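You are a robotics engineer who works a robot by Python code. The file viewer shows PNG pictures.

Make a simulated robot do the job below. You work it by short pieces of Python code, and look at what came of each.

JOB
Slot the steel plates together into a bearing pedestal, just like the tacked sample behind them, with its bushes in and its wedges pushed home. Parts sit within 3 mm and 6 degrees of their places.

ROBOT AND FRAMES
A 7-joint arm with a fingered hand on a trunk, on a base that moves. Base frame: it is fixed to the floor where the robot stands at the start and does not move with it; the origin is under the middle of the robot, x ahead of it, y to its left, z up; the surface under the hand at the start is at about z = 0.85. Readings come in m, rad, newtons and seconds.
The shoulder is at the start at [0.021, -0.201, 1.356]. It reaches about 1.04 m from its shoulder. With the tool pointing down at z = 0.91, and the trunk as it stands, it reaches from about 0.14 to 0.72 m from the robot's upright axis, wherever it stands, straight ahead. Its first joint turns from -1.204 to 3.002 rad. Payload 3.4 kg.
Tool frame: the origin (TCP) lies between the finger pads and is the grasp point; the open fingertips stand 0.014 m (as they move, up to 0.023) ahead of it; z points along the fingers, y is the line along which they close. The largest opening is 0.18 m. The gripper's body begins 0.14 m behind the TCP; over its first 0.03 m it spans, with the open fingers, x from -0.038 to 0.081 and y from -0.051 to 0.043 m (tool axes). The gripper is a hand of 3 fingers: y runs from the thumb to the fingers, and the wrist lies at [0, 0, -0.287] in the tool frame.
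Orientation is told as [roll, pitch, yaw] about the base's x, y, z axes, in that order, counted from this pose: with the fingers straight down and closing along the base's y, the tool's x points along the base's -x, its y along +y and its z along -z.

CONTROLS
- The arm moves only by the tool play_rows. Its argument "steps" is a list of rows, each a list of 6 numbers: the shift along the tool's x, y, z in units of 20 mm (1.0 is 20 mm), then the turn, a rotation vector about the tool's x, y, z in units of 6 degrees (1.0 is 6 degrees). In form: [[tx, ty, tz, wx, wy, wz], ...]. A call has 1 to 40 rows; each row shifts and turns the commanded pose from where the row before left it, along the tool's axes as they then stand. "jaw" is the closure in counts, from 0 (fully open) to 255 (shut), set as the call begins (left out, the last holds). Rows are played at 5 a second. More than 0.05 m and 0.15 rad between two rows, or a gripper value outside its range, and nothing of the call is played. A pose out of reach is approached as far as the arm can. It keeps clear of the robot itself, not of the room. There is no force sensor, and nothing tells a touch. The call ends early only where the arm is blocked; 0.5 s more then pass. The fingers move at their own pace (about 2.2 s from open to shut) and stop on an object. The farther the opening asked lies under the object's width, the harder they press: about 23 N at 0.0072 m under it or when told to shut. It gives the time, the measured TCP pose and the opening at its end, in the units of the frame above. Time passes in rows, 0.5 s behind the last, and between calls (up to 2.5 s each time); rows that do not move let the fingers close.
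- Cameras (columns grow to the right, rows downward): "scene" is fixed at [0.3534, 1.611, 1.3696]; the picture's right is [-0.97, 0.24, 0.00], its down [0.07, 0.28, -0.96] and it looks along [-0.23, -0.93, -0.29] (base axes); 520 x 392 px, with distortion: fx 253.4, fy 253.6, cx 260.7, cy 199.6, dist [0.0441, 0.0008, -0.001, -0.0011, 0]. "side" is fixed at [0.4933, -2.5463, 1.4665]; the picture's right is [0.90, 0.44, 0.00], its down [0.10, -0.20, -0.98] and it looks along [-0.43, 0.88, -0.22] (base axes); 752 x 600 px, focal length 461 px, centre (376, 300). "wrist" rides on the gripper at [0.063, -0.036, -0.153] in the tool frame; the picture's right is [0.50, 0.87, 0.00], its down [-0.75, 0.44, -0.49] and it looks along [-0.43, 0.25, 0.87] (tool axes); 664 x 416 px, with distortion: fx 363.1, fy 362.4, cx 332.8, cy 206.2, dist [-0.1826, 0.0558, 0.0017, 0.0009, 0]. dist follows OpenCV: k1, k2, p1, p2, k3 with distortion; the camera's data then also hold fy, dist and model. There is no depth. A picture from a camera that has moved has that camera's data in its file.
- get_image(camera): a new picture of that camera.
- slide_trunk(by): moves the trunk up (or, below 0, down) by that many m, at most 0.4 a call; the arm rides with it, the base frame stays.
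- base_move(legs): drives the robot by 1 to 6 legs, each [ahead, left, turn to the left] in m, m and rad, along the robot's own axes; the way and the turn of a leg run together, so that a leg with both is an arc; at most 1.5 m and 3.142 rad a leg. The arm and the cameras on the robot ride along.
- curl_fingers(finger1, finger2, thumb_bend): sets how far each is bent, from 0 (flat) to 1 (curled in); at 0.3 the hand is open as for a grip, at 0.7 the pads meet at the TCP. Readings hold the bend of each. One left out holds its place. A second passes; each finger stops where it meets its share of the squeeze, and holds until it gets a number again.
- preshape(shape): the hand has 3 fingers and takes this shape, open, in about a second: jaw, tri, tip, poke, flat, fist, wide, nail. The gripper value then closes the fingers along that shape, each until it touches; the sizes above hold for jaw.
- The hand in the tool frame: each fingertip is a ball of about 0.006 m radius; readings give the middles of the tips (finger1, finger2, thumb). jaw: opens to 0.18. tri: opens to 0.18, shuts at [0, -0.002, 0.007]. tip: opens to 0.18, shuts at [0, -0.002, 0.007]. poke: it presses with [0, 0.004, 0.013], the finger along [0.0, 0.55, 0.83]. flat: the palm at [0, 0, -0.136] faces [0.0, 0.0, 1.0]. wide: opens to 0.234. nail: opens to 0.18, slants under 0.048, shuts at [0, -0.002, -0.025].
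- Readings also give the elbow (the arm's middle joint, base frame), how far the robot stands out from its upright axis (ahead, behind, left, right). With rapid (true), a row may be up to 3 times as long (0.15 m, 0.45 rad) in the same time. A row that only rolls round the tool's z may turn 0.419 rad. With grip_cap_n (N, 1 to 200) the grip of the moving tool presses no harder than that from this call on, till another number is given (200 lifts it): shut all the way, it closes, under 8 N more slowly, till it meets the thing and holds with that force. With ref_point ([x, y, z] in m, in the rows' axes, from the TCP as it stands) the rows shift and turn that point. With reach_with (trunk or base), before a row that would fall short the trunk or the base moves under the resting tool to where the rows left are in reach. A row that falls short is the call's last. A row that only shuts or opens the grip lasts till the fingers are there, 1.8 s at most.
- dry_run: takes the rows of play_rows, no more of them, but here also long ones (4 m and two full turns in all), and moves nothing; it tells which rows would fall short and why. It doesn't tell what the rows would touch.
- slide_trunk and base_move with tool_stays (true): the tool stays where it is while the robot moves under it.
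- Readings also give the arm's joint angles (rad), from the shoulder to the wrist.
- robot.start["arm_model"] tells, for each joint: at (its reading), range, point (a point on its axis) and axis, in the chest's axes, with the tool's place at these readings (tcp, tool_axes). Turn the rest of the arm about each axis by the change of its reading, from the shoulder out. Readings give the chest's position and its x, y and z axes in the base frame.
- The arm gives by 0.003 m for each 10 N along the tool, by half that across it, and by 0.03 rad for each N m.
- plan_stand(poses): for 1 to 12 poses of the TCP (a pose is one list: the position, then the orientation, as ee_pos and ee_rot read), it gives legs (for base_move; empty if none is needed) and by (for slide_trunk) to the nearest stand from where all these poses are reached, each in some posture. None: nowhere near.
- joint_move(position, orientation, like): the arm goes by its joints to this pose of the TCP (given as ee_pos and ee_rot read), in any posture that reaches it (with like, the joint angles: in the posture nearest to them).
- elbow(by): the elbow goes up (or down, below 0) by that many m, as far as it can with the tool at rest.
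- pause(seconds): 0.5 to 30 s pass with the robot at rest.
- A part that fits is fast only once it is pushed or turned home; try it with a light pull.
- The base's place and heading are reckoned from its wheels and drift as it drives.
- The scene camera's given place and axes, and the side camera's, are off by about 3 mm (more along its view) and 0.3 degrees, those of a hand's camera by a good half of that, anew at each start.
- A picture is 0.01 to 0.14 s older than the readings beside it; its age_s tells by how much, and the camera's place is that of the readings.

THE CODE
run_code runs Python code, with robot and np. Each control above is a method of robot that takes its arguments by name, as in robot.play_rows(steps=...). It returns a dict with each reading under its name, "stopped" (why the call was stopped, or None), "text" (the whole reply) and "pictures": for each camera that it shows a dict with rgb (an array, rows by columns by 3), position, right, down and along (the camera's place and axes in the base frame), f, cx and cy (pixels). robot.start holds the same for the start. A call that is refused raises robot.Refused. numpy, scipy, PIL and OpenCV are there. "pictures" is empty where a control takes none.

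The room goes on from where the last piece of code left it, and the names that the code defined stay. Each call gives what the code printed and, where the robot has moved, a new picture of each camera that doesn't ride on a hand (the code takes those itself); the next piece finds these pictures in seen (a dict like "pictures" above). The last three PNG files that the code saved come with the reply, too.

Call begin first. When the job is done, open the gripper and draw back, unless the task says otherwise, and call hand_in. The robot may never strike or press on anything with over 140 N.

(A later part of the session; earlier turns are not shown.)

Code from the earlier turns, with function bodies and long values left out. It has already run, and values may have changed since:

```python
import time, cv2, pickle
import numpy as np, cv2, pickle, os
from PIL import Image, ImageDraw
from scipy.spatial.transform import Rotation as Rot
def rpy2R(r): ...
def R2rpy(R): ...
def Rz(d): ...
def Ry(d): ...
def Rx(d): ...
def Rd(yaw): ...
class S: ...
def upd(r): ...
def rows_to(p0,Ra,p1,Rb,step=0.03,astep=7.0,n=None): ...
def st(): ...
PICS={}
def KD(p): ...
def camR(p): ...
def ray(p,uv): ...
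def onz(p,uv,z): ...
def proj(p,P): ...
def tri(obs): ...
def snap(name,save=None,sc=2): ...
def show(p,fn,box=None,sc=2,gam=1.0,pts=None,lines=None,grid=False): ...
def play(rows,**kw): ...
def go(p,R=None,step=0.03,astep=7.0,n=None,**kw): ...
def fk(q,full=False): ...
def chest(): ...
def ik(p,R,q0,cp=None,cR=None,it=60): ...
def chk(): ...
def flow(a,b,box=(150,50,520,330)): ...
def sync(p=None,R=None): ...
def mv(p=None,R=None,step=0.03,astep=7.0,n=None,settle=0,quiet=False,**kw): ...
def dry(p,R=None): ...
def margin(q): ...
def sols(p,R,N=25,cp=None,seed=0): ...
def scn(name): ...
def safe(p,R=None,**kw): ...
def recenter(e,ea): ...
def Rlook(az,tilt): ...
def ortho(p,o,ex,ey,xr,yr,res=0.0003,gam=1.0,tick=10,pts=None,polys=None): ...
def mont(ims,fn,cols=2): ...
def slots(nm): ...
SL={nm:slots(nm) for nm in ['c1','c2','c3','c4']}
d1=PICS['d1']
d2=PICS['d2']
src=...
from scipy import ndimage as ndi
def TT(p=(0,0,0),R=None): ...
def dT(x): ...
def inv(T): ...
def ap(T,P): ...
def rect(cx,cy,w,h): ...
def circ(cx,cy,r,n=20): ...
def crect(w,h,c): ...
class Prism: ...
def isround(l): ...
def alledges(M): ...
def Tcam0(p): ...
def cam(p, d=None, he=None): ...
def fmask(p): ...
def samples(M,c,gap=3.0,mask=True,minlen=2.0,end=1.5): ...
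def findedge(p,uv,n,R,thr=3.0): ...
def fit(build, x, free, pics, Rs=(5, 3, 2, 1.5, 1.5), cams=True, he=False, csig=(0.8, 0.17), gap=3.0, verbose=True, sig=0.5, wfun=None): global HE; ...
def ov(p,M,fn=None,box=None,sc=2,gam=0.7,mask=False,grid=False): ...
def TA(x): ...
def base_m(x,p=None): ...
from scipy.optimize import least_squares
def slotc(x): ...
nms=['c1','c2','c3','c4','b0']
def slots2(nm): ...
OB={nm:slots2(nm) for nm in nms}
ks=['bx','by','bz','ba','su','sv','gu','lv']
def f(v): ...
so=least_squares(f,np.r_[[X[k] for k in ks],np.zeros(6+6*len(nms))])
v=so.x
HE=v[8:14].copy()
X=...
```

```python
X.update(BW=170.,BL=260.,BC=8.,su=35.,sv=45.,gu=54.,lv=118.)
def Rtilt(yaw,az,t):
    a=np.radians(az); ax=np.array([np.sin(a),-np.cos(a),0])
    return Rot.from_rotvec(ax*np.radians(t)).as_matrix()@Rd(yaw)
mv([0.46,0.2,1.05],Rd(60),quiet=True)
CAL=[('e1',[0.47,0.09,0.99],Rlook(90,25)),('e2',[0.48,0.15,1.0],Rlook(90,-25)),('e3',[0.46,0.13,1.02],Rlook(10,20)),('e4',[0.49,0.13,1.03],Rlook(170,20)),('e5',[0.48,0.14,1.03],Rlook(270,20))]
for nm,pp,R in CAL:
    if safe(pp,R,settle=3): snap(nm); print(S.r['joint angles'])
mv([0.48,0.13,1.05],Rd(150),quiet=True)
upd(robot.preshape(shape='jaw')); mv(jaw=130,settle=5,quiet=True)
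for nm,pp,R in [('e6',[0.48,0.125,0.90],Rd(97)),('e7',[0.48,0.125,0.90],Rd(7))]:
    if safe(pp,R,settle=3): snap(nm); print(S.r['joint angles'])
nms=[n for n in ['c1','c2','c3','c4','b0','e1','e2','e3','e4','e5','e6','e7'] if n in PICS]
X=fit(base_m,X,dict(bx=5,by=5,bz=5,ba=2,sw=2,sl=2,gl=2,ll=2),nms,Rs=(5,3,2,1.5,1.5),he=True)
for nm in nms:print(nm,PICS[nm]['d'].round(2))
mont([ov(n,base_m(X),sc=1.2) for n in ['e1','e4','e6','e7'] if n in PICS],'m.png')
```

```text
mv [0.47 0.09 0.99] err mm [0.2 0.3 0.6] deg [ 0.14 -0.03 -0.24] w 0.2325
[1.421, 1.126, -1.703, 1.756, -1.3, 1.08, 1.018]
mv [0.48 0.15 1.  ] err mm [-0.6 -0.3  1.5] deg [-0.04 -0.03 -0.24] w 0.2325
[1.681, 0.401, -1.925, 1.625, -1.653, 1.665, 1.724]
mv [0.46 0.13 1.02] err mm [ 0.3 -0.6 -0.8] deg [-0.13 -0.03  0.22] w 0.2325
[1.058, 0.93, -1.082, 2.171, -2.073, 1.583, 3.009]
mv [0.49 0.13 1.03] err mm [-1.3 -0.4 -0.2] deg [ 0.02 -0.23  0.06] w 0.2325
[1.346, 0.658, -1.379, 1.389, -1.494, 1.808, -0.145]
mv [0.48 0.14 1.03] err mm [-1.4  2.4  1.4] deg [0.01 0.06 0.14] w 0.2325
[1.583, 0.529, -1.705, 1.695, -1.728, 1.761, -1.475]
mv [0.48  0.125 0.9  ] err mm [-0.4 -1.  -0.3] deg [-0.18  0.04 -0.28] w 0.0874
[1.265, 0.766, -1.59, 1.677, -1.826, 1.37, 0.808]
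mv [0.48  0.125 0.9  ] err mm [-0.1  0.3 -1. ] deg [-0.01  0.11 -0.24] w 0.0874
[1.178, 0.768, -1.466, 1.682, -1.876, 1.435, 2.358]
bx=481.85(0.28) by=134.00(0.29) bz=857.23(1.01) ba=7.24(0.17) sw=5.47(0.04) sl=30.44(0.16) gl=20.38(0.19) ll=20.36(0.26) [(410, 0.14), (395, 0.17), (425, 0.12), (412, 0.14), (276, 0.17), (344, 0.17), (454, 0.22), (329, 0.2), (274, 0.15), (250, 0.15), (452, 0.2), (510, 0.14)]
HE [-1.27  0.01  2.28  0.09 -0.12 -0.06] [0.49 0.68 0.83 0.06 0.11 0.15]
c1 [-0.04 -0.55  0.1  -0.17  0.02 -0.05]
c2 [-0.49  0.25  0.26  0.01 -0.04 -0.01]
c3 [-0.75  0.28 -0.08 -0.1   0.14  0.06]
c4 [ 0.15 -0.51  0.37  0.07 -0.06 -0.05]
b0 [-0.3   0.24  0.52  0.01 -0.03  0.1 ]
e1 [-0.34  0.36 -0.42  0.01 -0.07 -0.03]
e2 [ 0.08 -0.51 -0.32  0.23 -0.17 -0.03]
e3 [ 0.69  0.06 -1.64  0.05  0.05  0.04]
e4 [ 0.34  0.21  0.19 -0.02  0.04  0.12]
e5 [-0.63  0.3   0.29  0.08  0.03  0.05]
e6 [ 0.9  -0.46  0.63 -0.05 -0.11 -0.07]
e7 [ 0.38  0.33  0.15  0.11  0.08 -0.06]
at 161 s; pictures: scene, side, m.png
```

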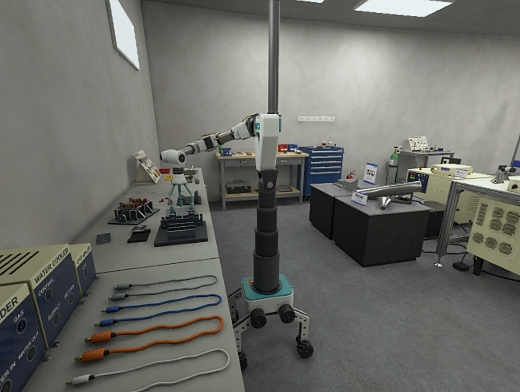

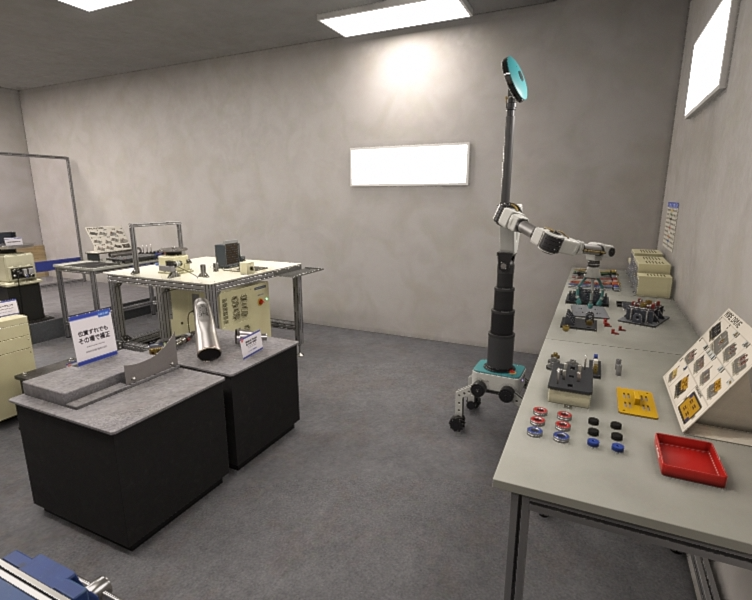

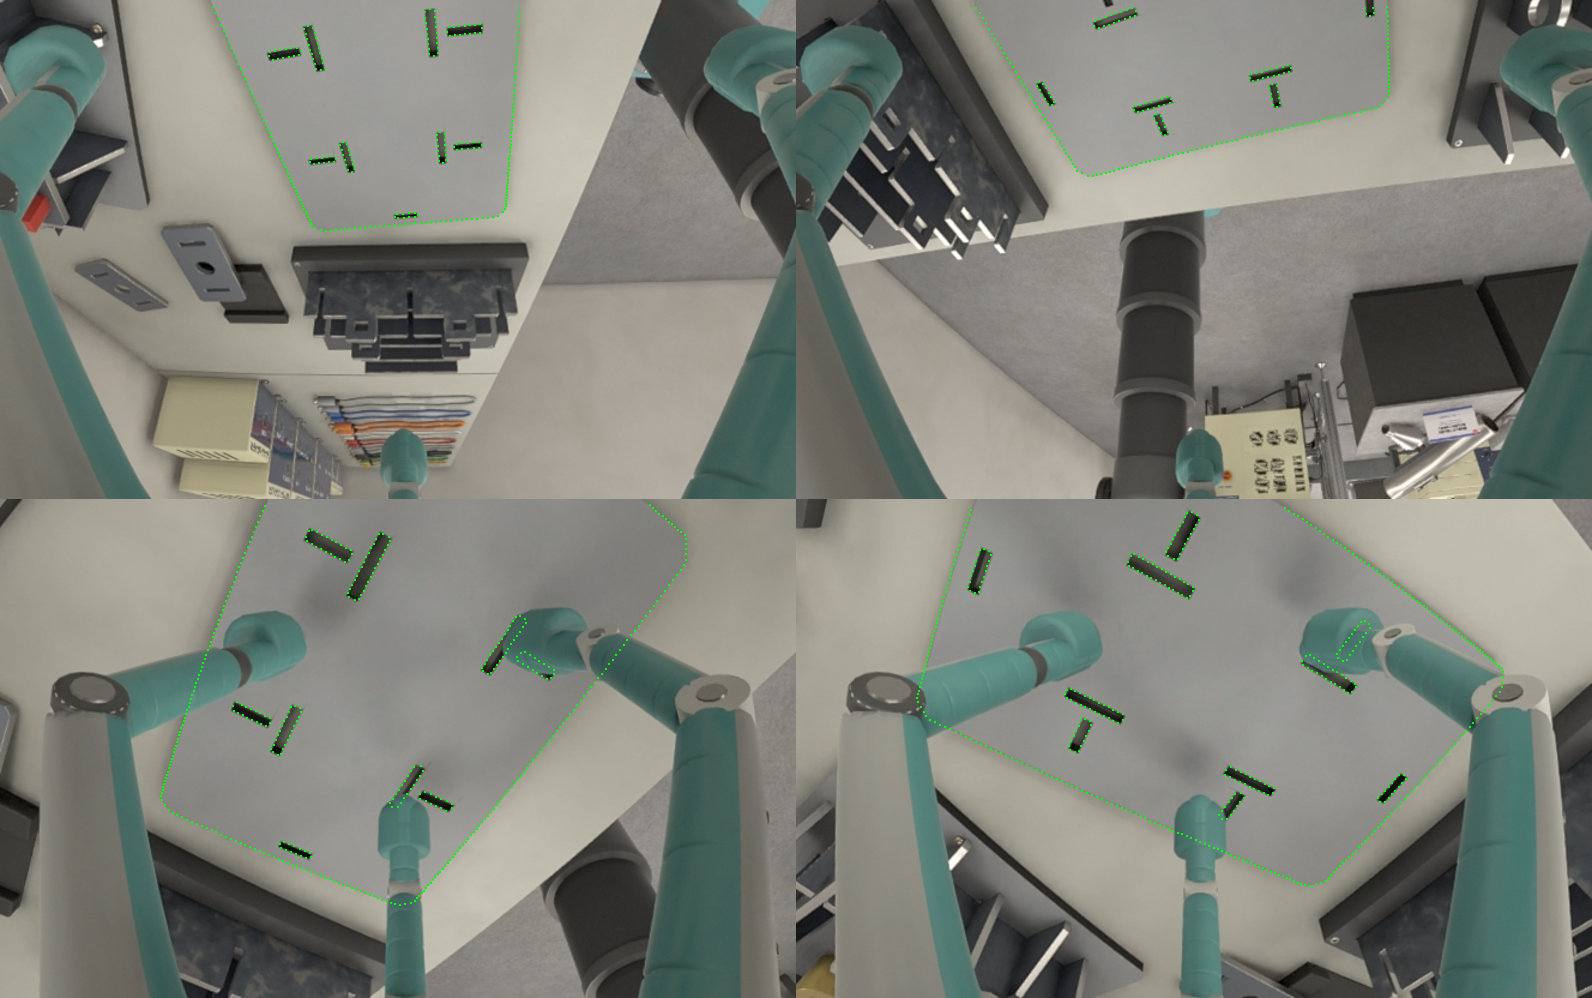

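```python
for grp in (['e6','e7'],['c1','c2','c3'],['b0']):
    fit(base_m,X,dict(sw=2,sl=2,gl=2),grp,Rs=(1.5,1.5))
for n in ['d0','d1','d2']:
    fit(base_m,X,{},[n],Rs=(3,2,1.5)); print(PICS[n]['d'].round(2))
d1=cam('d1');d2=cam('d2')
Q={}
for nm,a,b in [('s1L',(386,328),(386,210)),('s1R',(894,321),(899,197)),('s2L',(420,388),(406,318)),('s2R',(870,384),(886,306)),('r2L',(543,461),(527,484)),('r2R',(760,459),(777,480)),('r3L',(556,494),(539,554)),('r3R',(753,493),(771,551)),('rackL',(362,211),(385,148)),('rackR',(919,195),(904,128))]:
    Q[nm],e=tri([(d1,np.array(a)/2-.25),(d2,np.array(b)/2-.25)]);print(nm,Q[nm],np.abs(e).max())
o=(Q['s1L']+Q['s1R'])/2;ex=Q['s1L']-Q['s1R'];ex[2]=0;ex/=np.linalg.norm(ex);print(o,np.degrees(np.arctan2(ex[1],ex[0])))
mont([ortho(d1,o,ex,[0,0,1],(-0.115,0.115),(-0.065,0.035),res=0.00016,gam=0.6,tick=5)],'a.png',cols=1)
```

```text
sw=5.53(0.06) sl=30.44(0.24) gl=20.52(0.30) [(453, 0.2), (513, 0.12)]
sw=5.40(0.10) sl=30.34(0.38) gl=20.31(0.39) [(410, 0.12), (395, 0.17), (423, 0.11)]
sw=5.32(0.31) sl=30.46(0.86) gl=20.33(0.88) [(276, 0.17)]
 [(252, 0.14)]
[ 0.59  0.36  0.65  0.09 -0.15 -0.08]
 [(93, 0.21)]
[-0.6   0.27 -0.03  0.01  0.1  -0.03]
 [(76, 0.07)]
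[ 0.09  0.16  0.03  0.02 -0.02  0.06]
s1L [0.5621 0.3257 0.9148] 0.5
s1R [0.3633 0.3217 0.9156] 0.1
s2L [0.5619 0.3723 0.9133] 0.2
s2R [0.3624 0.367  0.9153] 0.3
r2L [0.5204 0.4636 0.9037] 0.3
r2R [0.3997 0.4612 0.9039] 0.0
r3L [0.519  0.5079 0.904 ] 0.1
r3R [0.3993 0.5051 0.9047] 0.1
rackL [0.5781 0.3088 0.8656] 0.3
rackR [0.3489 0.3017 0.8663] 0.2
[0.4627 0.3237 0.9152] 1.1431534138422317
at 161 s; pictures: a.png
```

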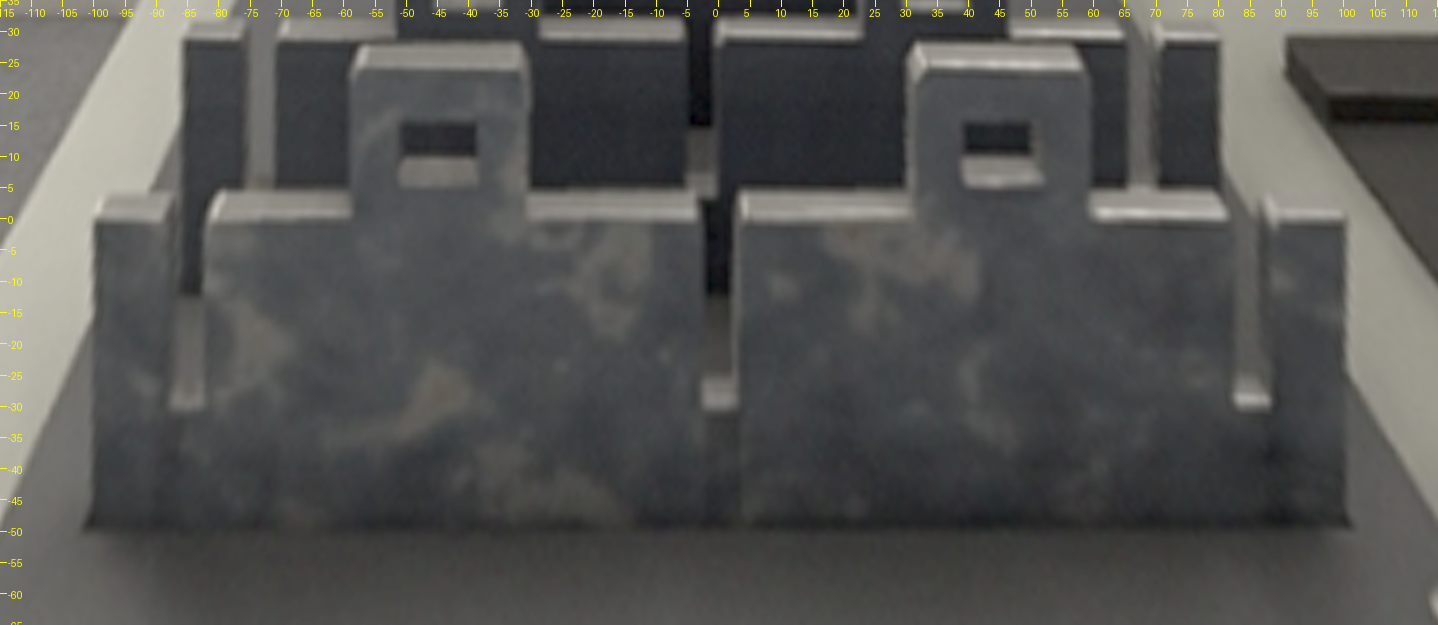

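```python
X.update(sw=5.5,sl=30.5,gl=20.5,ll=20.5)
mv([0.48,0.10,1.04],Rd(60),quiet=True)
upd(robot.preshape(shape='wide'))
V=[('f0',[0.47,0.0,1.03],Rlook(200,0)),('f1',[0.45,-0.04,0.99],Rlook(270,30)),('f2',[0.46,-0.12,1.0],Rlook(270,0)),('f3',[0.56,-0.12,0.96],Rlook(270,0)),('f4',[0.46,-0.16,1.01],Rlook(180,0)),('f5',[0.43,-0.2,1.0],Rlook(90,0)),('f6',[0.53,-0.16,0.99],Rlook(10,5))]
for nm,pp,R in V:
    if safe(pp,R,settle=3): snap(nm); print(S.r['joint angles'])
show('f1','a.png',sc=2,gam=0.6)
mont([show(n,None,sc=1.2,gam=0.7) for n in ['f2','f3','f5','f6'] if n in PICS],'m.png')
```

```text
mv [0.47 0.   1.03] err mm [-0.5  0.7  1.5] deg [-0.11 -0.27 -0.12] w 0.2339
[1.422, 1.091, -1.475, 1.808, -1.656, 1.548, -0.693]
mv [ 0.45 -0.04  0.99] err mm [-1.2  1.3  0.5] deg [ 0.06 -0.1   0.13] w 0.2339
[1.485, 0.869, -1.717, 1.859, -1.981, 1.824, -1.641]
mv [ 0.46 -0.12  1.  ] err mm [-1.2  1.2 -0.2] deg [-0.18  0.04  0.08] w 0.2339
[1.436, 1.292, -1.578, 1.71, -1.639, 1.44, -2.213]
mv [ 0.56 -0.12  0.96] err mm [-2.1 -1.8  1.1] deg [-0.23  0.06  0.08] w 0.2339
[1.398, 1.044, -1.597, 1.323, -1.627, 1.377, -2.351]
mv [ 0.46 -0.16  1.01] err mm [-0.8  0.4 -1.1] deg [-0.08 -0.02 -0.17] w 0.2339
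[1.395, 1.335, -1.52, 1.644, -1.63, 1.452, -0.749]
mv [ 0.43 -0.2   1.  ] err mm [-1.5  0.7  0.1] deg [-0.05 -0.43 -0.01] w 0.2339
[1.302, 1.442, -1.457, 1.66, -1.627, 1.412, 0.73]
mv [ 0.53 -0.16  0.99] err mm [-2.2  0.1  0.5] deg [-0.13  0.08 -0.09] w 0.2339
[1.304, 1.225, -1.403, 1.478, -1.667, 1.389, 2.155]
at 184 s; pictures: scene, side, a.png, m.png
```

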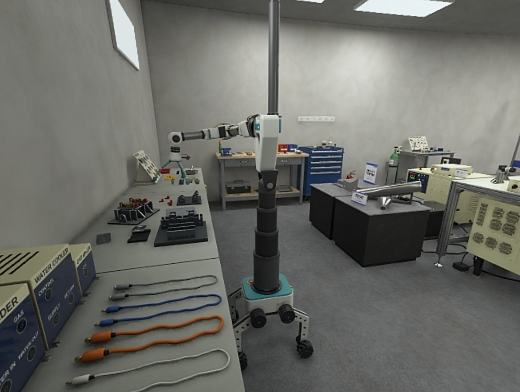

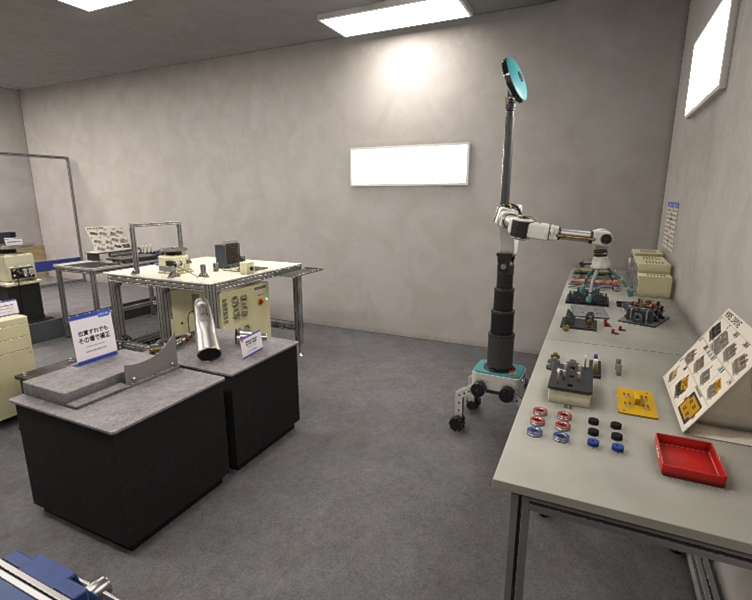

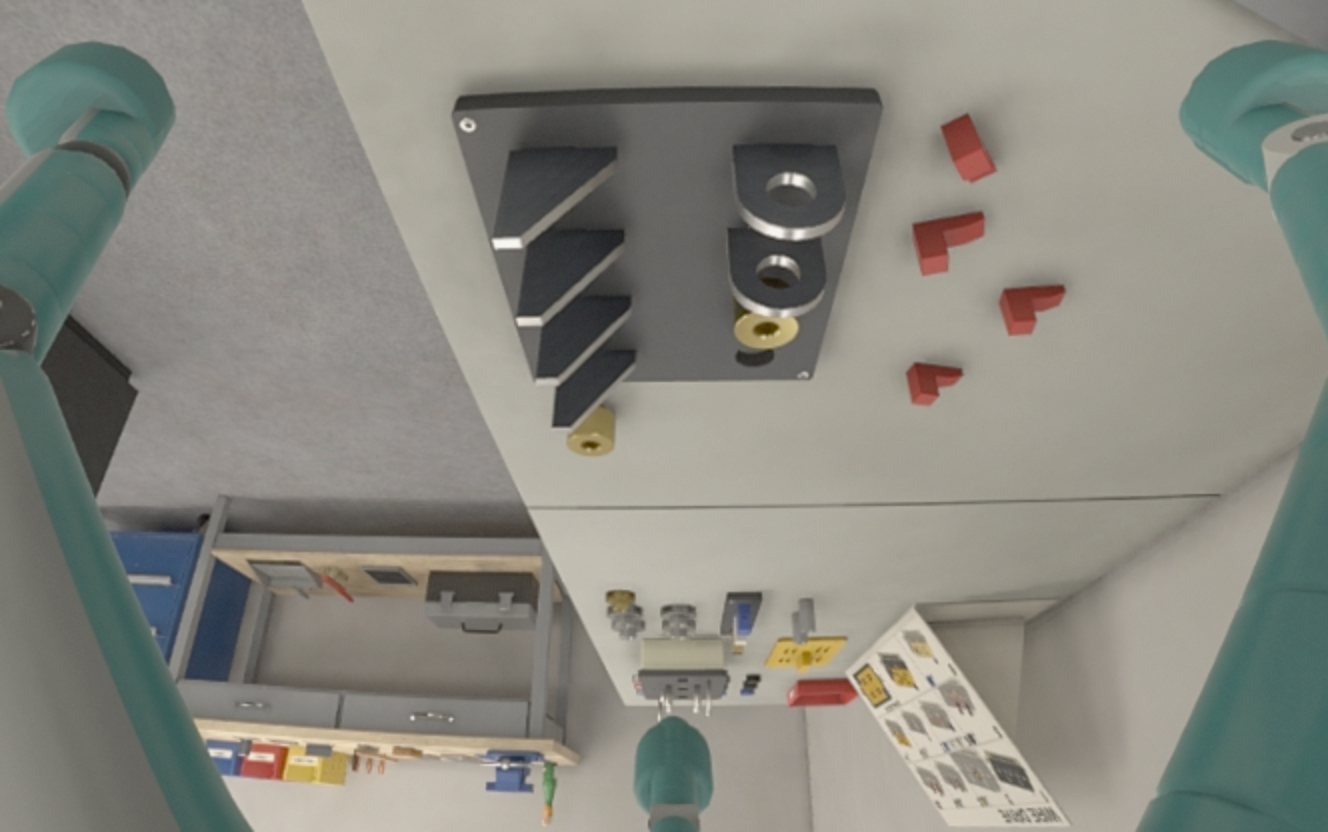

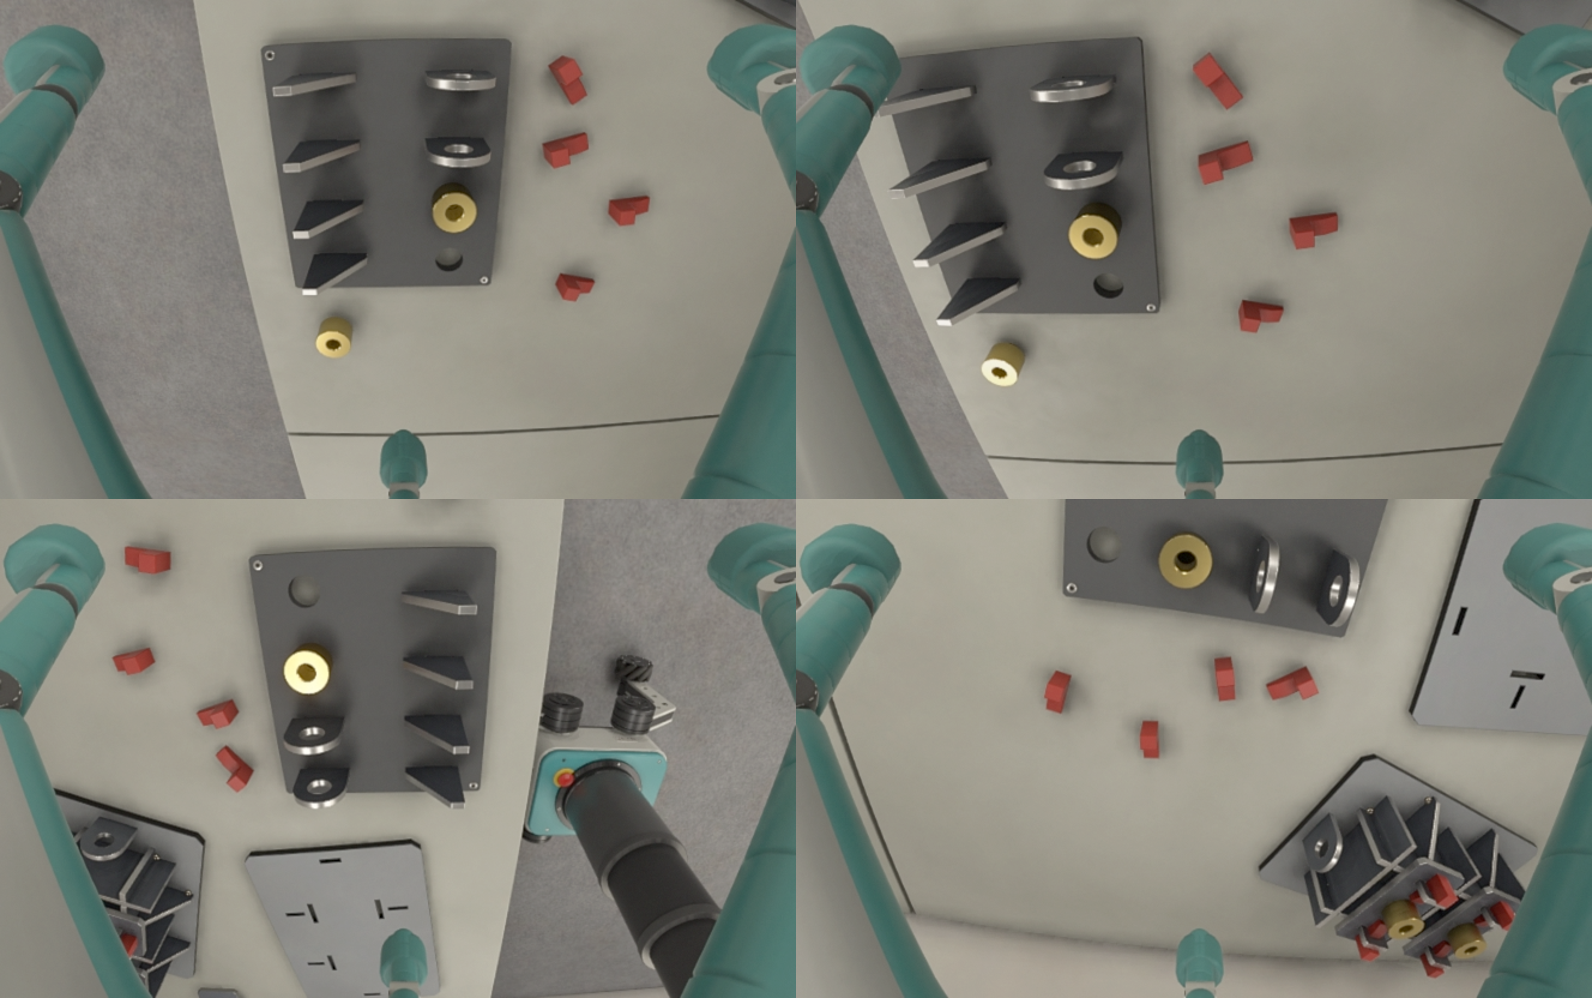

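```python
f1=cam('f1');f2=cam('f2');f3=cam('f3')
A=lambda u,v:np.array([u,v])/2-.25
B=lambda u,v,k=0:(np.array([u-796*(k%2),v-499*(k//2)])+.5)/1.2-.5
for nm,obs in dict(gtop=[(f1,A(493,239)),(f2,B(273,87))],gtoe=[(f1,A(616,160)),(f2,B(355,74))],lugtop=[(f1,A(795,228)),(f2,B(461,81))],rk1=[(f1,A(468,124)),(f2,B(269,55))],rk2=[(f1,A(803,375)),(f2,B(484,280))],
   wtip=[(f1,A(983,213)),(f2,B(584,133)),(f3,B(1248,141,1))],whead=[(f1,A(949,269)),(f3,B(1222,178,1))],bush=[(f2,B(454,212)),(f3,B(1092,236,1))],bush2=[(f2,B(333,344)),(f3,B(999,372,1)),(f1,A(590,446))]).items():
    Q[nm],e=tri(obs);print(nm,Q[nm],np.abs(e).max())
ex=np.array([1,0.02,0]);ex/=np.linalg.norm(ex)
o=Q['gtop'].copy();o[2]=0.85
a=ortho(f1,o,ex,[0,0,1],(-0.01,0.135),(-0.002,0.07),res=0.00011,gam=0.55,tick=5)
o=Q['wtip'].copy();o[2]=0.85
d=onz(f3,B(1248,141,1),Q['wtip'][2])-onz(f3,B(1216,152,1),0.858);print(d,np.degrees(np.arctan2(d[1],d[0])))
b=ortho(f1,o,Rz(12)[:,0],[0,0,1],(-0.04,0.01),(-0.005,0.035),res=0.0001,gam=0.7,tick=5)
c=show('f3',None,box=(310,30,460,220),sc=4,grid=10)
mont([a],'a.png',cols=1);mont([b,c],'b.png')
```

```text
gtop [ 0.3867 -0.0848  0.9061] 0.3
gtoe [ 0.4284 -0.0841  0.8656] 0.4
lugtop [ 0.4915 -0.0826  0.9033] 1.2
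rk1 [ 0.3723 -0.0713  0.8579] 0.1
rk2 [ 0.526  -0.2458  0.8566] 0.4
wtip [ 0.5894 -0.1233  0.8496] 0.7
whead [ 0.5731 -0.1395  0.87  ] 1.3
bush [ 0.4942 -0.1726  0.8823] 0.1
bush2 [ 0.4002 -0.2997  0.8745] 0.8
[ 0.0199  0.0046 -0.0084] 13.122114465164362
at 184 s; pictures: a.png, b.png
```

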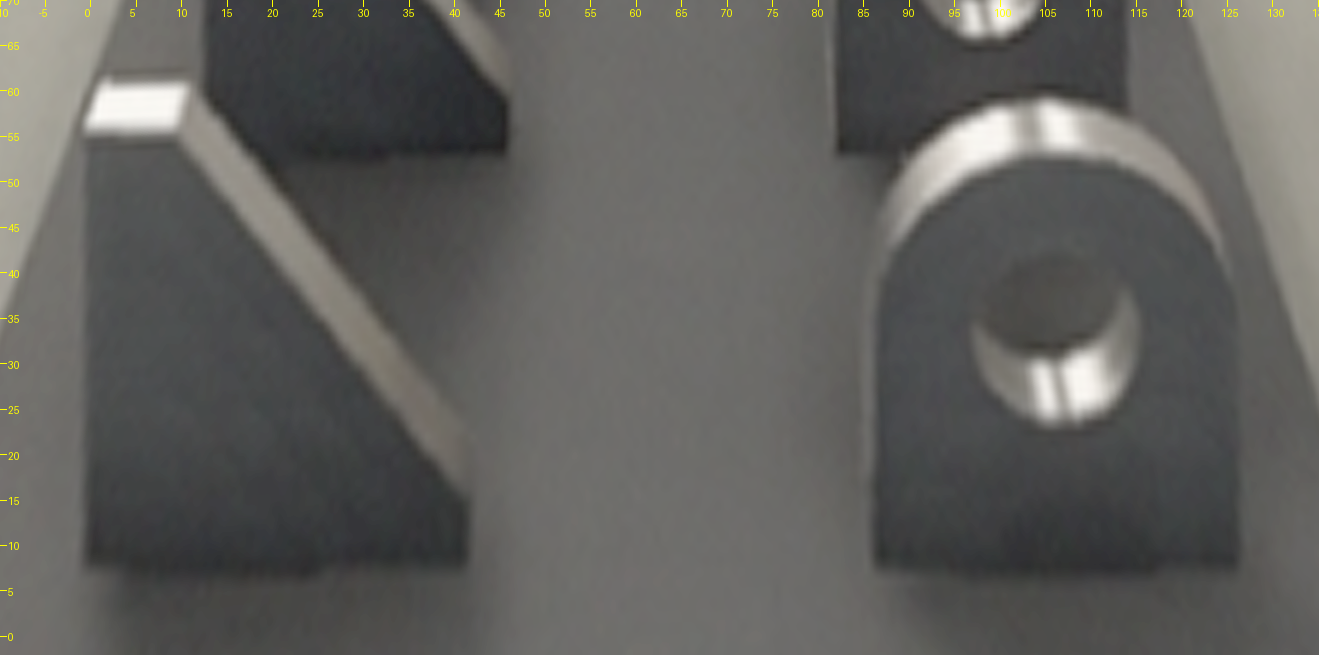

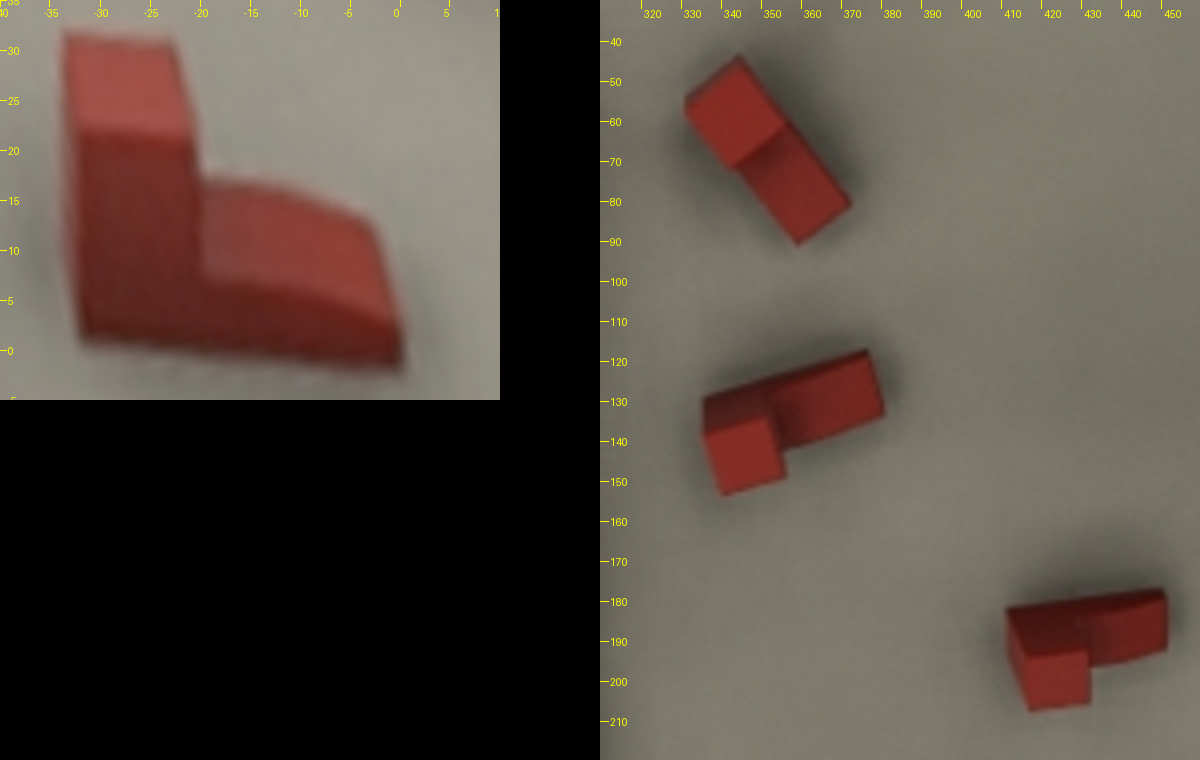

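```python
src='''
UP=TT((0,0,0),np.array([[1,0,0],[0,0,-1],[0,1,0.]]))
G=dict(t=5.,SL=100.,SH=60.,nd=30.,nw=5.6,nx=85.,tw=28.,th=24.,ww=12.6,w0=5.,w1=15.5,ft=6.,fc=1.5,RL=60.,RH=54.,rd=24.,gH=48.,gB=42.,gt=10.,ge=8.,gx=16.,lw=20.,lh=26.,lr=9.,
  CL=50.,CW=26.,ct=5.,cs=35.,csl=29.,csw=6.,chr=8.,cc=3.,br=14.,bh=16.,bi=5.,bs=7.7,bl=8.,WW=12.,WL=26.,WH=22.,Wr=8.,Wm=7.5,Wx=14.,We=4.)
def foot(c,w,g): 
    f,k=g['ft'],g['fc'];return [(c-w/2,0),(c-w/2,-f+k),(c-w/2+k,-f),(c+w/2-k,-f),(c+w/2,-f+k),(c+w/2,0)]
def m_side(T,g=G,name='side',use=True):
    L,H=g['SL'],g['SH'];o=[(-L,0)]+foot(-45,30,g)+foot(45,30,g)+[(L,0),(L,H)]
    def notch(c):w=g['nw']/2;return [(c+w+1,H),(c+w,H-1),(c+w,H-g['nd']),(c-w,H-g['nd']),(c-w,H-1),(c-w-1,H)]
    def tab(c):w=g['tw']/2;h=H+g['th'];return [(c+w,H),(c+w,h-1.5),(c+w-1.5,h),(c-w+1.5,h),(c-w,h-1.5),(c-w,H)]
    o+=notch(g['nx'])+tab(45)+notch(0)+tab(-45)+notch(-g['nx'])+[(-L,H)]
    hs=[rect(c,H+(g['w0']+g['w1'])/2,g['ww'],g['w1']-g['w0']) for c in(-45,45)]
    return [Prism([o]+hs,-g['t']/2,g['t']/2,T@UP,name,use)]
def m_rib(T,g=G,name='rib',use=True):
    L,H=g['RL'],g['RH']
    def notch(c):w=g['nw']/2;return [(c-w-1,-H),(c-w,-H+1),(c-w,-g['rd']),(c+w,-g['rd']),(c+w,-H+1),(c+w+1,-H)]
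    return [Prism([[(-L,-H)]+notch(-35)+notch(35)+[(L,-H),(L,0),(-L,0)]],-g['t']/2,g['t']/2,T@UP,name,use)]
def m_gus(T,g=G,name='gus',use=True):
    a=-g['gx']
    return [Prism([[(a,0)]+foot(0,20,g)+[(a+g['gB'],0),(a+g['gB'],g['ge']),(a+g['gt'],g['gH']),(a,g['gH'])]],-g['t']/2,g['t']/2,T@UP,name,use)]
def m_lug(T,g=G,name='lug',use=True):
    w=g['lw'];o=[(-w,0)]+foot(0,20,g)+[(w,0)]+[(w*np.cos(a),g['lh']+w*np.sin(a)) for a in np.linspace(0,np.pi,13)]
    return [Prism([o,circ(0,g['lh'],g['lr'])],-g['t']/2,g['t']/2,T@UP,name,use,vert=False)]
def m_cap(T,g=G,name='cap',use=True):
    return [Prism([crect(2*g['CL'],2*g['CW'],g['cc']),rect(-g['cs'],0,g['csw'],g['csl']),rect(g['cs'],0,g['csw'],g['csl']),circ(0,0,g['chr'])],0,g['ct'],T,name,use,vert=False)]
def m_bush(T,g=G,name='bush',use=True):
    return [Prism([circ(0,0,g['br'],24),circ(0,0,g['bi'],16)],0,g['bh'],T,name,use),Prism([circ(0,0,g['bs'],20)],-g['bl'],0,T,name,use,faces=(0,))]
def m_wed(T,g=G,name='wed',use=True):
    o=[(-6,0),(g['WL'],0),(g['WL'],g['We']),(g['Wx'],g['Wm']),(6,g['Wr']),(6,g['WH']),(-6,g['WH'])]
    return [Prism([o],-g['WW']/2,g['WW']/2,T@UP,name,use)]
MK=dict(S=m_side,R=m_rib,G=m_gus,L=m_lug,C=m_cap,B=m_bush,W=m_wed)
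AX=['x','y','z','a','l','t']
def Tof(x,n): return TT(np.array([x[n+'x'],x[n+'y'],x[n+'z']])/1000,Rz(x[n+'a'])@Ry(x[n+'t'])@Rx(x[n+'l']))
def setT(x,n,T):
    a,t,l=Rot.from_matrix(T[:3,:3]).as_euler('ZYX',degrees=True)
    x.update({n+'x':T[0,3]*1000,n+'y':T[1,3]*1000,n+'z':T[2,3]*1000,n+'a':a,n+'l':l,n+'t':t})
def setp(x,n,v):
    v=list(v)+[0]*(6-len(v)); x.update({n+k:float(a) for k,a in zip(AX,v)})
def getp(x,n): return np.array([x[n+k] for k in AX])
def part(x,n,use=True): return MK[n[0]](Tof(x,n),x,n,use)
def fr(n,s=(5,5,3,5,2,1)): return {n+k:v for k,v in zip(AX,s) if v}
def slab(x,n,use=True):
    return [Prism([rect(0,0,x[n+'W'],x[n+'L'])],-x[n+'H'],0,Tof(x,n),n,use,faces=(1,),vert=False)]
def scene(ns,occ=(),base=False):
    def b(x,p=None):
        M=base_m(x) if base else []
        for n in ns: M+=slab(x,n) if n[0]=='K' else part(x,n)
        for n in occ: M+=slab(x,n,False) if n[0]=='K' else part(x,n,False)
        return M
    return b
'''
open('h6.py','w').write(src); exec(src)
X.update(G)
setp(X,'S1',[462.7,326.2,855.2,1.14]);setp(X,'S2',[462.1,372.1,855,1.5])
setp(X,'R1',[460.5,419.5,904,1.2]);setp(X,'R2',[460,464.9,904,1.2]);setp(X,'R3',[459.1,509,904,1.2])
setp(X,'K1',[461,418,866,1.5]);X.update(K1W=230.,K1L=226.,K1H=16.)
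b=scene(['S1','S2','R1','R2','R3','K1'],base=True)
mont([ov('d2',b(X),box=(170,40,480,300),sc=2.5),ov('d1',b(X),box=(170,60,480,270),sc=2.5)],'m.png')
```

```text
at 184 s; pictures: m.png
```

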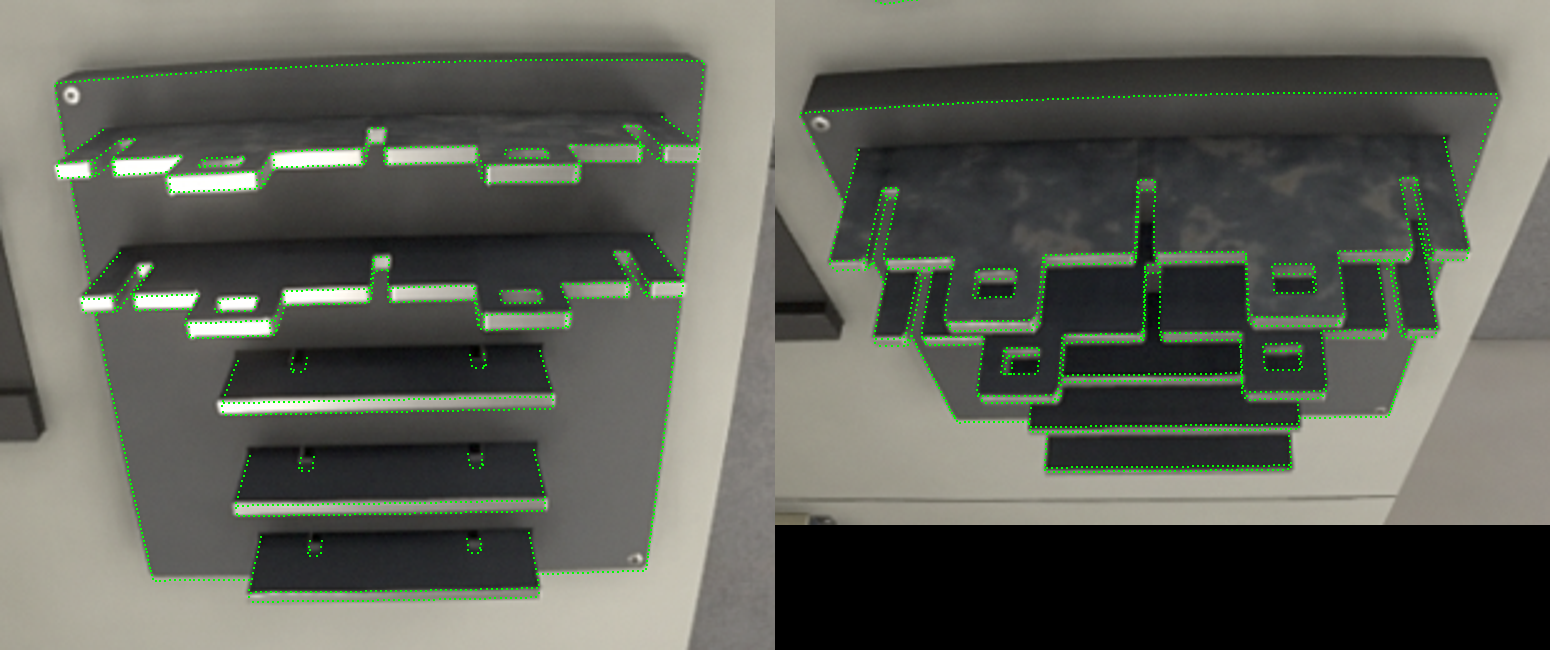

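```python
t0=time.time()
X['rd']=27.
free={}
for n in ['S1','S2','R1','R2','R3']: free.update(fr(n,(3,3,3,2,1.5,0.3)))
free.update(fr('K1',(3,3,2,2,0,0)));free.update(K1W=3,K1L=3,t=.5,th=1,w0=1,w1=1,ww=1,tw=1,nw=1,nd=1,rd=3,SL=1,RL=1)
X=fit(b,X,free,['d0','d1','d2','e1','c2'],Rs=(3,2,1.5),gap=4)
print(time.time()-t0)
# small rack
setp(X,'K2',[449,-158.5,857.5,1.2]);X.update(K2W=170.,K2L=190.,K2H=8.)
for i in range(4): setp(X,'G%d'%(i+1),[402.7+0.95*i,-87-45*i,858,1.2])
for i in range(2): setp(X,'L%d'%(i+1),[492.7+0.95*i,-85.2-45*i,858,1.2])
setp(X,'B1',[494.2,-172.6,866.3]);setp(X,'B2',[400.2,-299.7,858.5])
f3=cam('f3');f5=cam('f5')
for n,hd,tp in [('W1',(343.5,57),(365,86)),('W2',(345.5,143),(378,126)),('W3',(423.5,200),(450,185))]:
    h=onz(f3,hd,0.872);t_=onz(f3,tp,0.854);setp(X,n,[h[0]*1000,h[1]*1000,850,np.degrees(np.arctan2(*(t_-h)[1::-1]))]);print(n,getp(X,n),np.linalg.norm((t_-h)[:2]))
h=onz(f3,B(1249,322,1),0.872);t_=onz(f3,B(1281,314,1),0.854);setp(X,'W4',[h[0]*1000,h[1]*1000,850,np.degrees(np.arctan2(*(t_-h)[1::-1]))]);print(getp(X,'W4'))
N2=['K2','G1','G2','G3','G4','L1','L2','B1','B2','W1','W2','W3','W4']
b2=scene(N2)
mont([ov('f2',b2(X),box=(200,20,560,310),sc=2.2),ov('f1',b2(X),box=(200,20,560,310),sc=2.2)],'m.png')
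```

```text
S1x=462.95(0.15) S1y=325.95(0.28) S1z=856.04(0.20) S1a=1.28(0.08) S1l=0.07(0.25) S1t=0.01(0.09) S2x=462.05(0.17) S2y=370.96(0.34) S2z=856.00(0.22) S2a=1.28(0.10) S2l=0.08(0.31) S2t=-0.04(0.10) R1x=461.06(0.34) R1y=415.93(0.29) R1z=907.67(0.30) R1a=1.33(0.26) R1l=0.42(1.01) R1t=0.04(0.24) R2x=460.09(0.30) R2y=460.98(0.37) R2z=907.57(0.35) R2a=1.18(0.30) R2l=1.10(0.97) R2t=0.02(0.23) R3x=459.15(0.33) R3y=506.65(0.53) R3z=906.87(0.42) R3a=1.31(0.38) R3l=0.59(1.10) R3t=-0.03(0.24) K1x=461.13(0.20) K1y=416.35(0.29) K1z=866.43(0.25) K1a=1.26(0.06) K1W=230.68(0.25) K1L=223.77(0.41) t=5.36(0.07) th=24.04(0.13) w0=5.64(0.16) w1=15.42(0.21) ww=12.84(0.26) tw=28.14(0.13) nw=5.73(0.11) nd=30.34(0.25) rd=28.58(0.66) SL=100.03(0.11) RL=60.03(0.15) [(889, 0.13), (829, 0.22), (814, 0.16), (747, 0.2), (651, 0.18)]
10.197449684143066
W1 [563.1934 -77.4271 850.     -54.2659   0.       0.    ] 0.02704427042483768
W2 [ 565.4002 -135.6008  850.       16.0453    0.        0.    ] 0.025237017718400003
W3 [ 625.6285 -180.6443  850.        9.154     0.        0.    ] 0.025641896592941506
[ 594.6582 -246.9759  850.      -15.2223    0.        0.    ]
at 184 s; pictures: m.png
```

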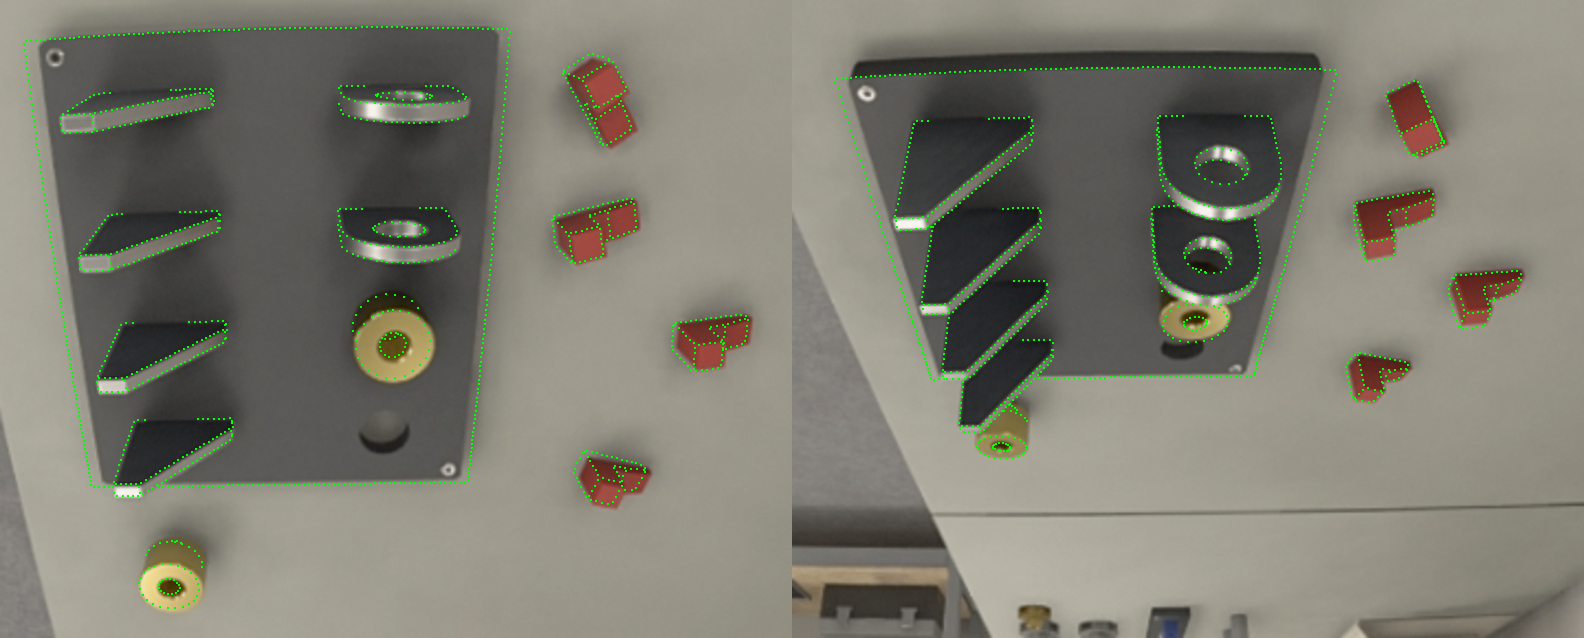

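```python
t0=time.time()
X.update(K2W=160.,t=5.,SL=100.,RL=60.,th=24.,tw=28.,nd=30.,nw=5.6)
free={}
for n in ['G1','G2','G3','G4','L1','L2']: free.update(fr(n,(3,3,2,2,1,0.3)))
for n in ['B1','B2']: free.update(fr(n,(3,3,3,0,0,0)))
for n in ['W1','W2','W3','W4']: free.update(fr(n,(3,3,1,8,0,0)))
free.update(fr('K2',(3,3,2,2,0,0)));free.update(K2W=5,K2L=5,t=.5,gH=1,gB=1,gt=1,ge=1,lw=1,lh=1,lr=1,br=1,bh=2,bi=1,WW=1,WL=1,WH=1,Wr=1,Wm=1,We=1)
X=fit(b2,X,free,['f0','f1','f2','f3','f4','f5','f6'],Rs=(4,2.5,1.5),gap=4)
print(time.time()-t0)
V=[('g0',[0.55,-0.05,1.05],Rlook(20,10)),('g1',[0.60,0.0,1.02],Rlook(65,15)),('g2',[0.58,0.15,1.02],Rlook(5,15)),('g3',[0.60,0.26,0.99],Rlook(40,5)),('g4',[0.63,0.30,0.97],Rlook(100,-10))]
for nm,pp,R in V:
    if safe(pp,R,settle=3): snap(nm); print(S.r['joint angles'])
mont([show(n,None,sc=1.2,gam=0.7) for n in ['g1','g2','g3','g4'] if n in PICS],'m.png')
```

```text
G1x=402.73(0.37) G1y=-86.34(0.35) G1z=859.39(0.45) G1a=1.37(0.33) G1l=-0.11(0.28) G1t=-0.05(0.24) G2x=403.62(0.37) G2y=-131.42(0.36) G2z=859.47(0.45) G2a=1.57(0.34) G2l=-0.21(0.30) G2t=-0.00(0.24) G3x=404.60(0.37) G3y=-176.56(0.39) G3z=859.39(0.46) G3a=1.71(0.39) G3l=-0.36(0.34) G3t=0.00(0.25) G4x=405.58(0.39) G4y=-221.53(0.42) G4z=859.33(0.46) G4a=1.63(0.41) G4l=-0.31(0.35) G4t=-0.02(0.25) L1x=492.54(0.33) L1y=-84.27(0.33) L1z=859.66(0.52) L1a=1.31(0.27) L1l=-0.04(0.23) L1t=-0.04(0.28) L2x=493.48(0.33) L2y=-129.30(0.33) L2z=859.62(0.52) L2a=1.26(0.28) L2l=-0.06(0.23) L2t=-0.05(0.28) B1x=494.31(0.31) B1y=-174.33(0.33) B1z=860.02(0.45) B2x=400.29(0.44) B2y=-300.15(0.56) B2z=855.17(0.62) W1x=563.68(0.35) W1y=-78.58(0.33) W1z=849.90(0.42) W1a=-51.71(0.44) W2x=565.94(0.35) W2y=-135.88(0.34) W2z=849.87(0.42) W2a=17.55(0.51) W3x=626.54(0.41) W3y=-180.30(0.39) W3z=849.90(0.44) W3a=8.60(0.57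) W4x=596.58(0.41) W4y=-249.97(0.43) W4z=849.92(0.44) W4a=-11.51(0.61) K2x=449.03(0.32) K2y=-156.90(0.32) K2z=858.85(0.38) K2a=1.24(0.07) K2W=160.66(0.25) K2L=187.94(0.28) t=5.23(0.05) gH=47.83(0.28) gB=41.76(0.16) gt=9.82(0.16) ge=7.87(0.31) lw=19.87(0.08) lh=26.07(0.40) lr=9.22(0.10) br=15.06(0.06) bh=19.27(0.27) bi=6.36(0.08) WW=11.91(0.10) WL=26.03(0.18) WH=21.85(0.21) Wr=7.85(0.64) Wm=8.18(0.44) We=4.62(0.36) [(568, 0.11), (616, 0.16), (658, 0.13), (737, 0.13), (542, 0.14), (598, 0.14), (359, 0.16)]
48.19309711456299
mv [ 0.55 -0.05  1.05] err mm [-1.9  0.5  1.7] deg [-0.2  -0.14 -0.3 ] w 0.2339
[1.396, 1.131, -1.377, 1.649, -1.681, 1.436, 2.243]
mv [0.6  0.   1.02] err mm [-0.5  0.3  2. ] deg [-0.06 -0.03 -0.29] w 0.2339
[1.332, 0.977, -1.375, 1.389, -1.529, 1.349, 1.325]
mv [0.58 0.15 1.02] err mm [-2.3  0.2  0. ] deg [-0.16 -0.05 -0.23] w 0.2339
[1.391, 0.735, -1.433, 1.698, -1.908, 1.429, 2.955]
mv [0.6  0.26 0.99] err mm [-1.7  0.1 -0.7] deg [ 0.03 -0.08  0.07] w 0.2339
[1.382, 0.407, -1.464, 1.306, -1.768, 1.468, 2.271]
mv [0.63 0.3  0.97] err mm [-1.4 -0.9 -0.3] deg [-0.11  0.04  0.05] w 0.2339
[1.443, 0.089, -1.6, 0.909, -1.796, 1.564, 1.169]
at 195 s; pictures: scene, side, m.png
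```

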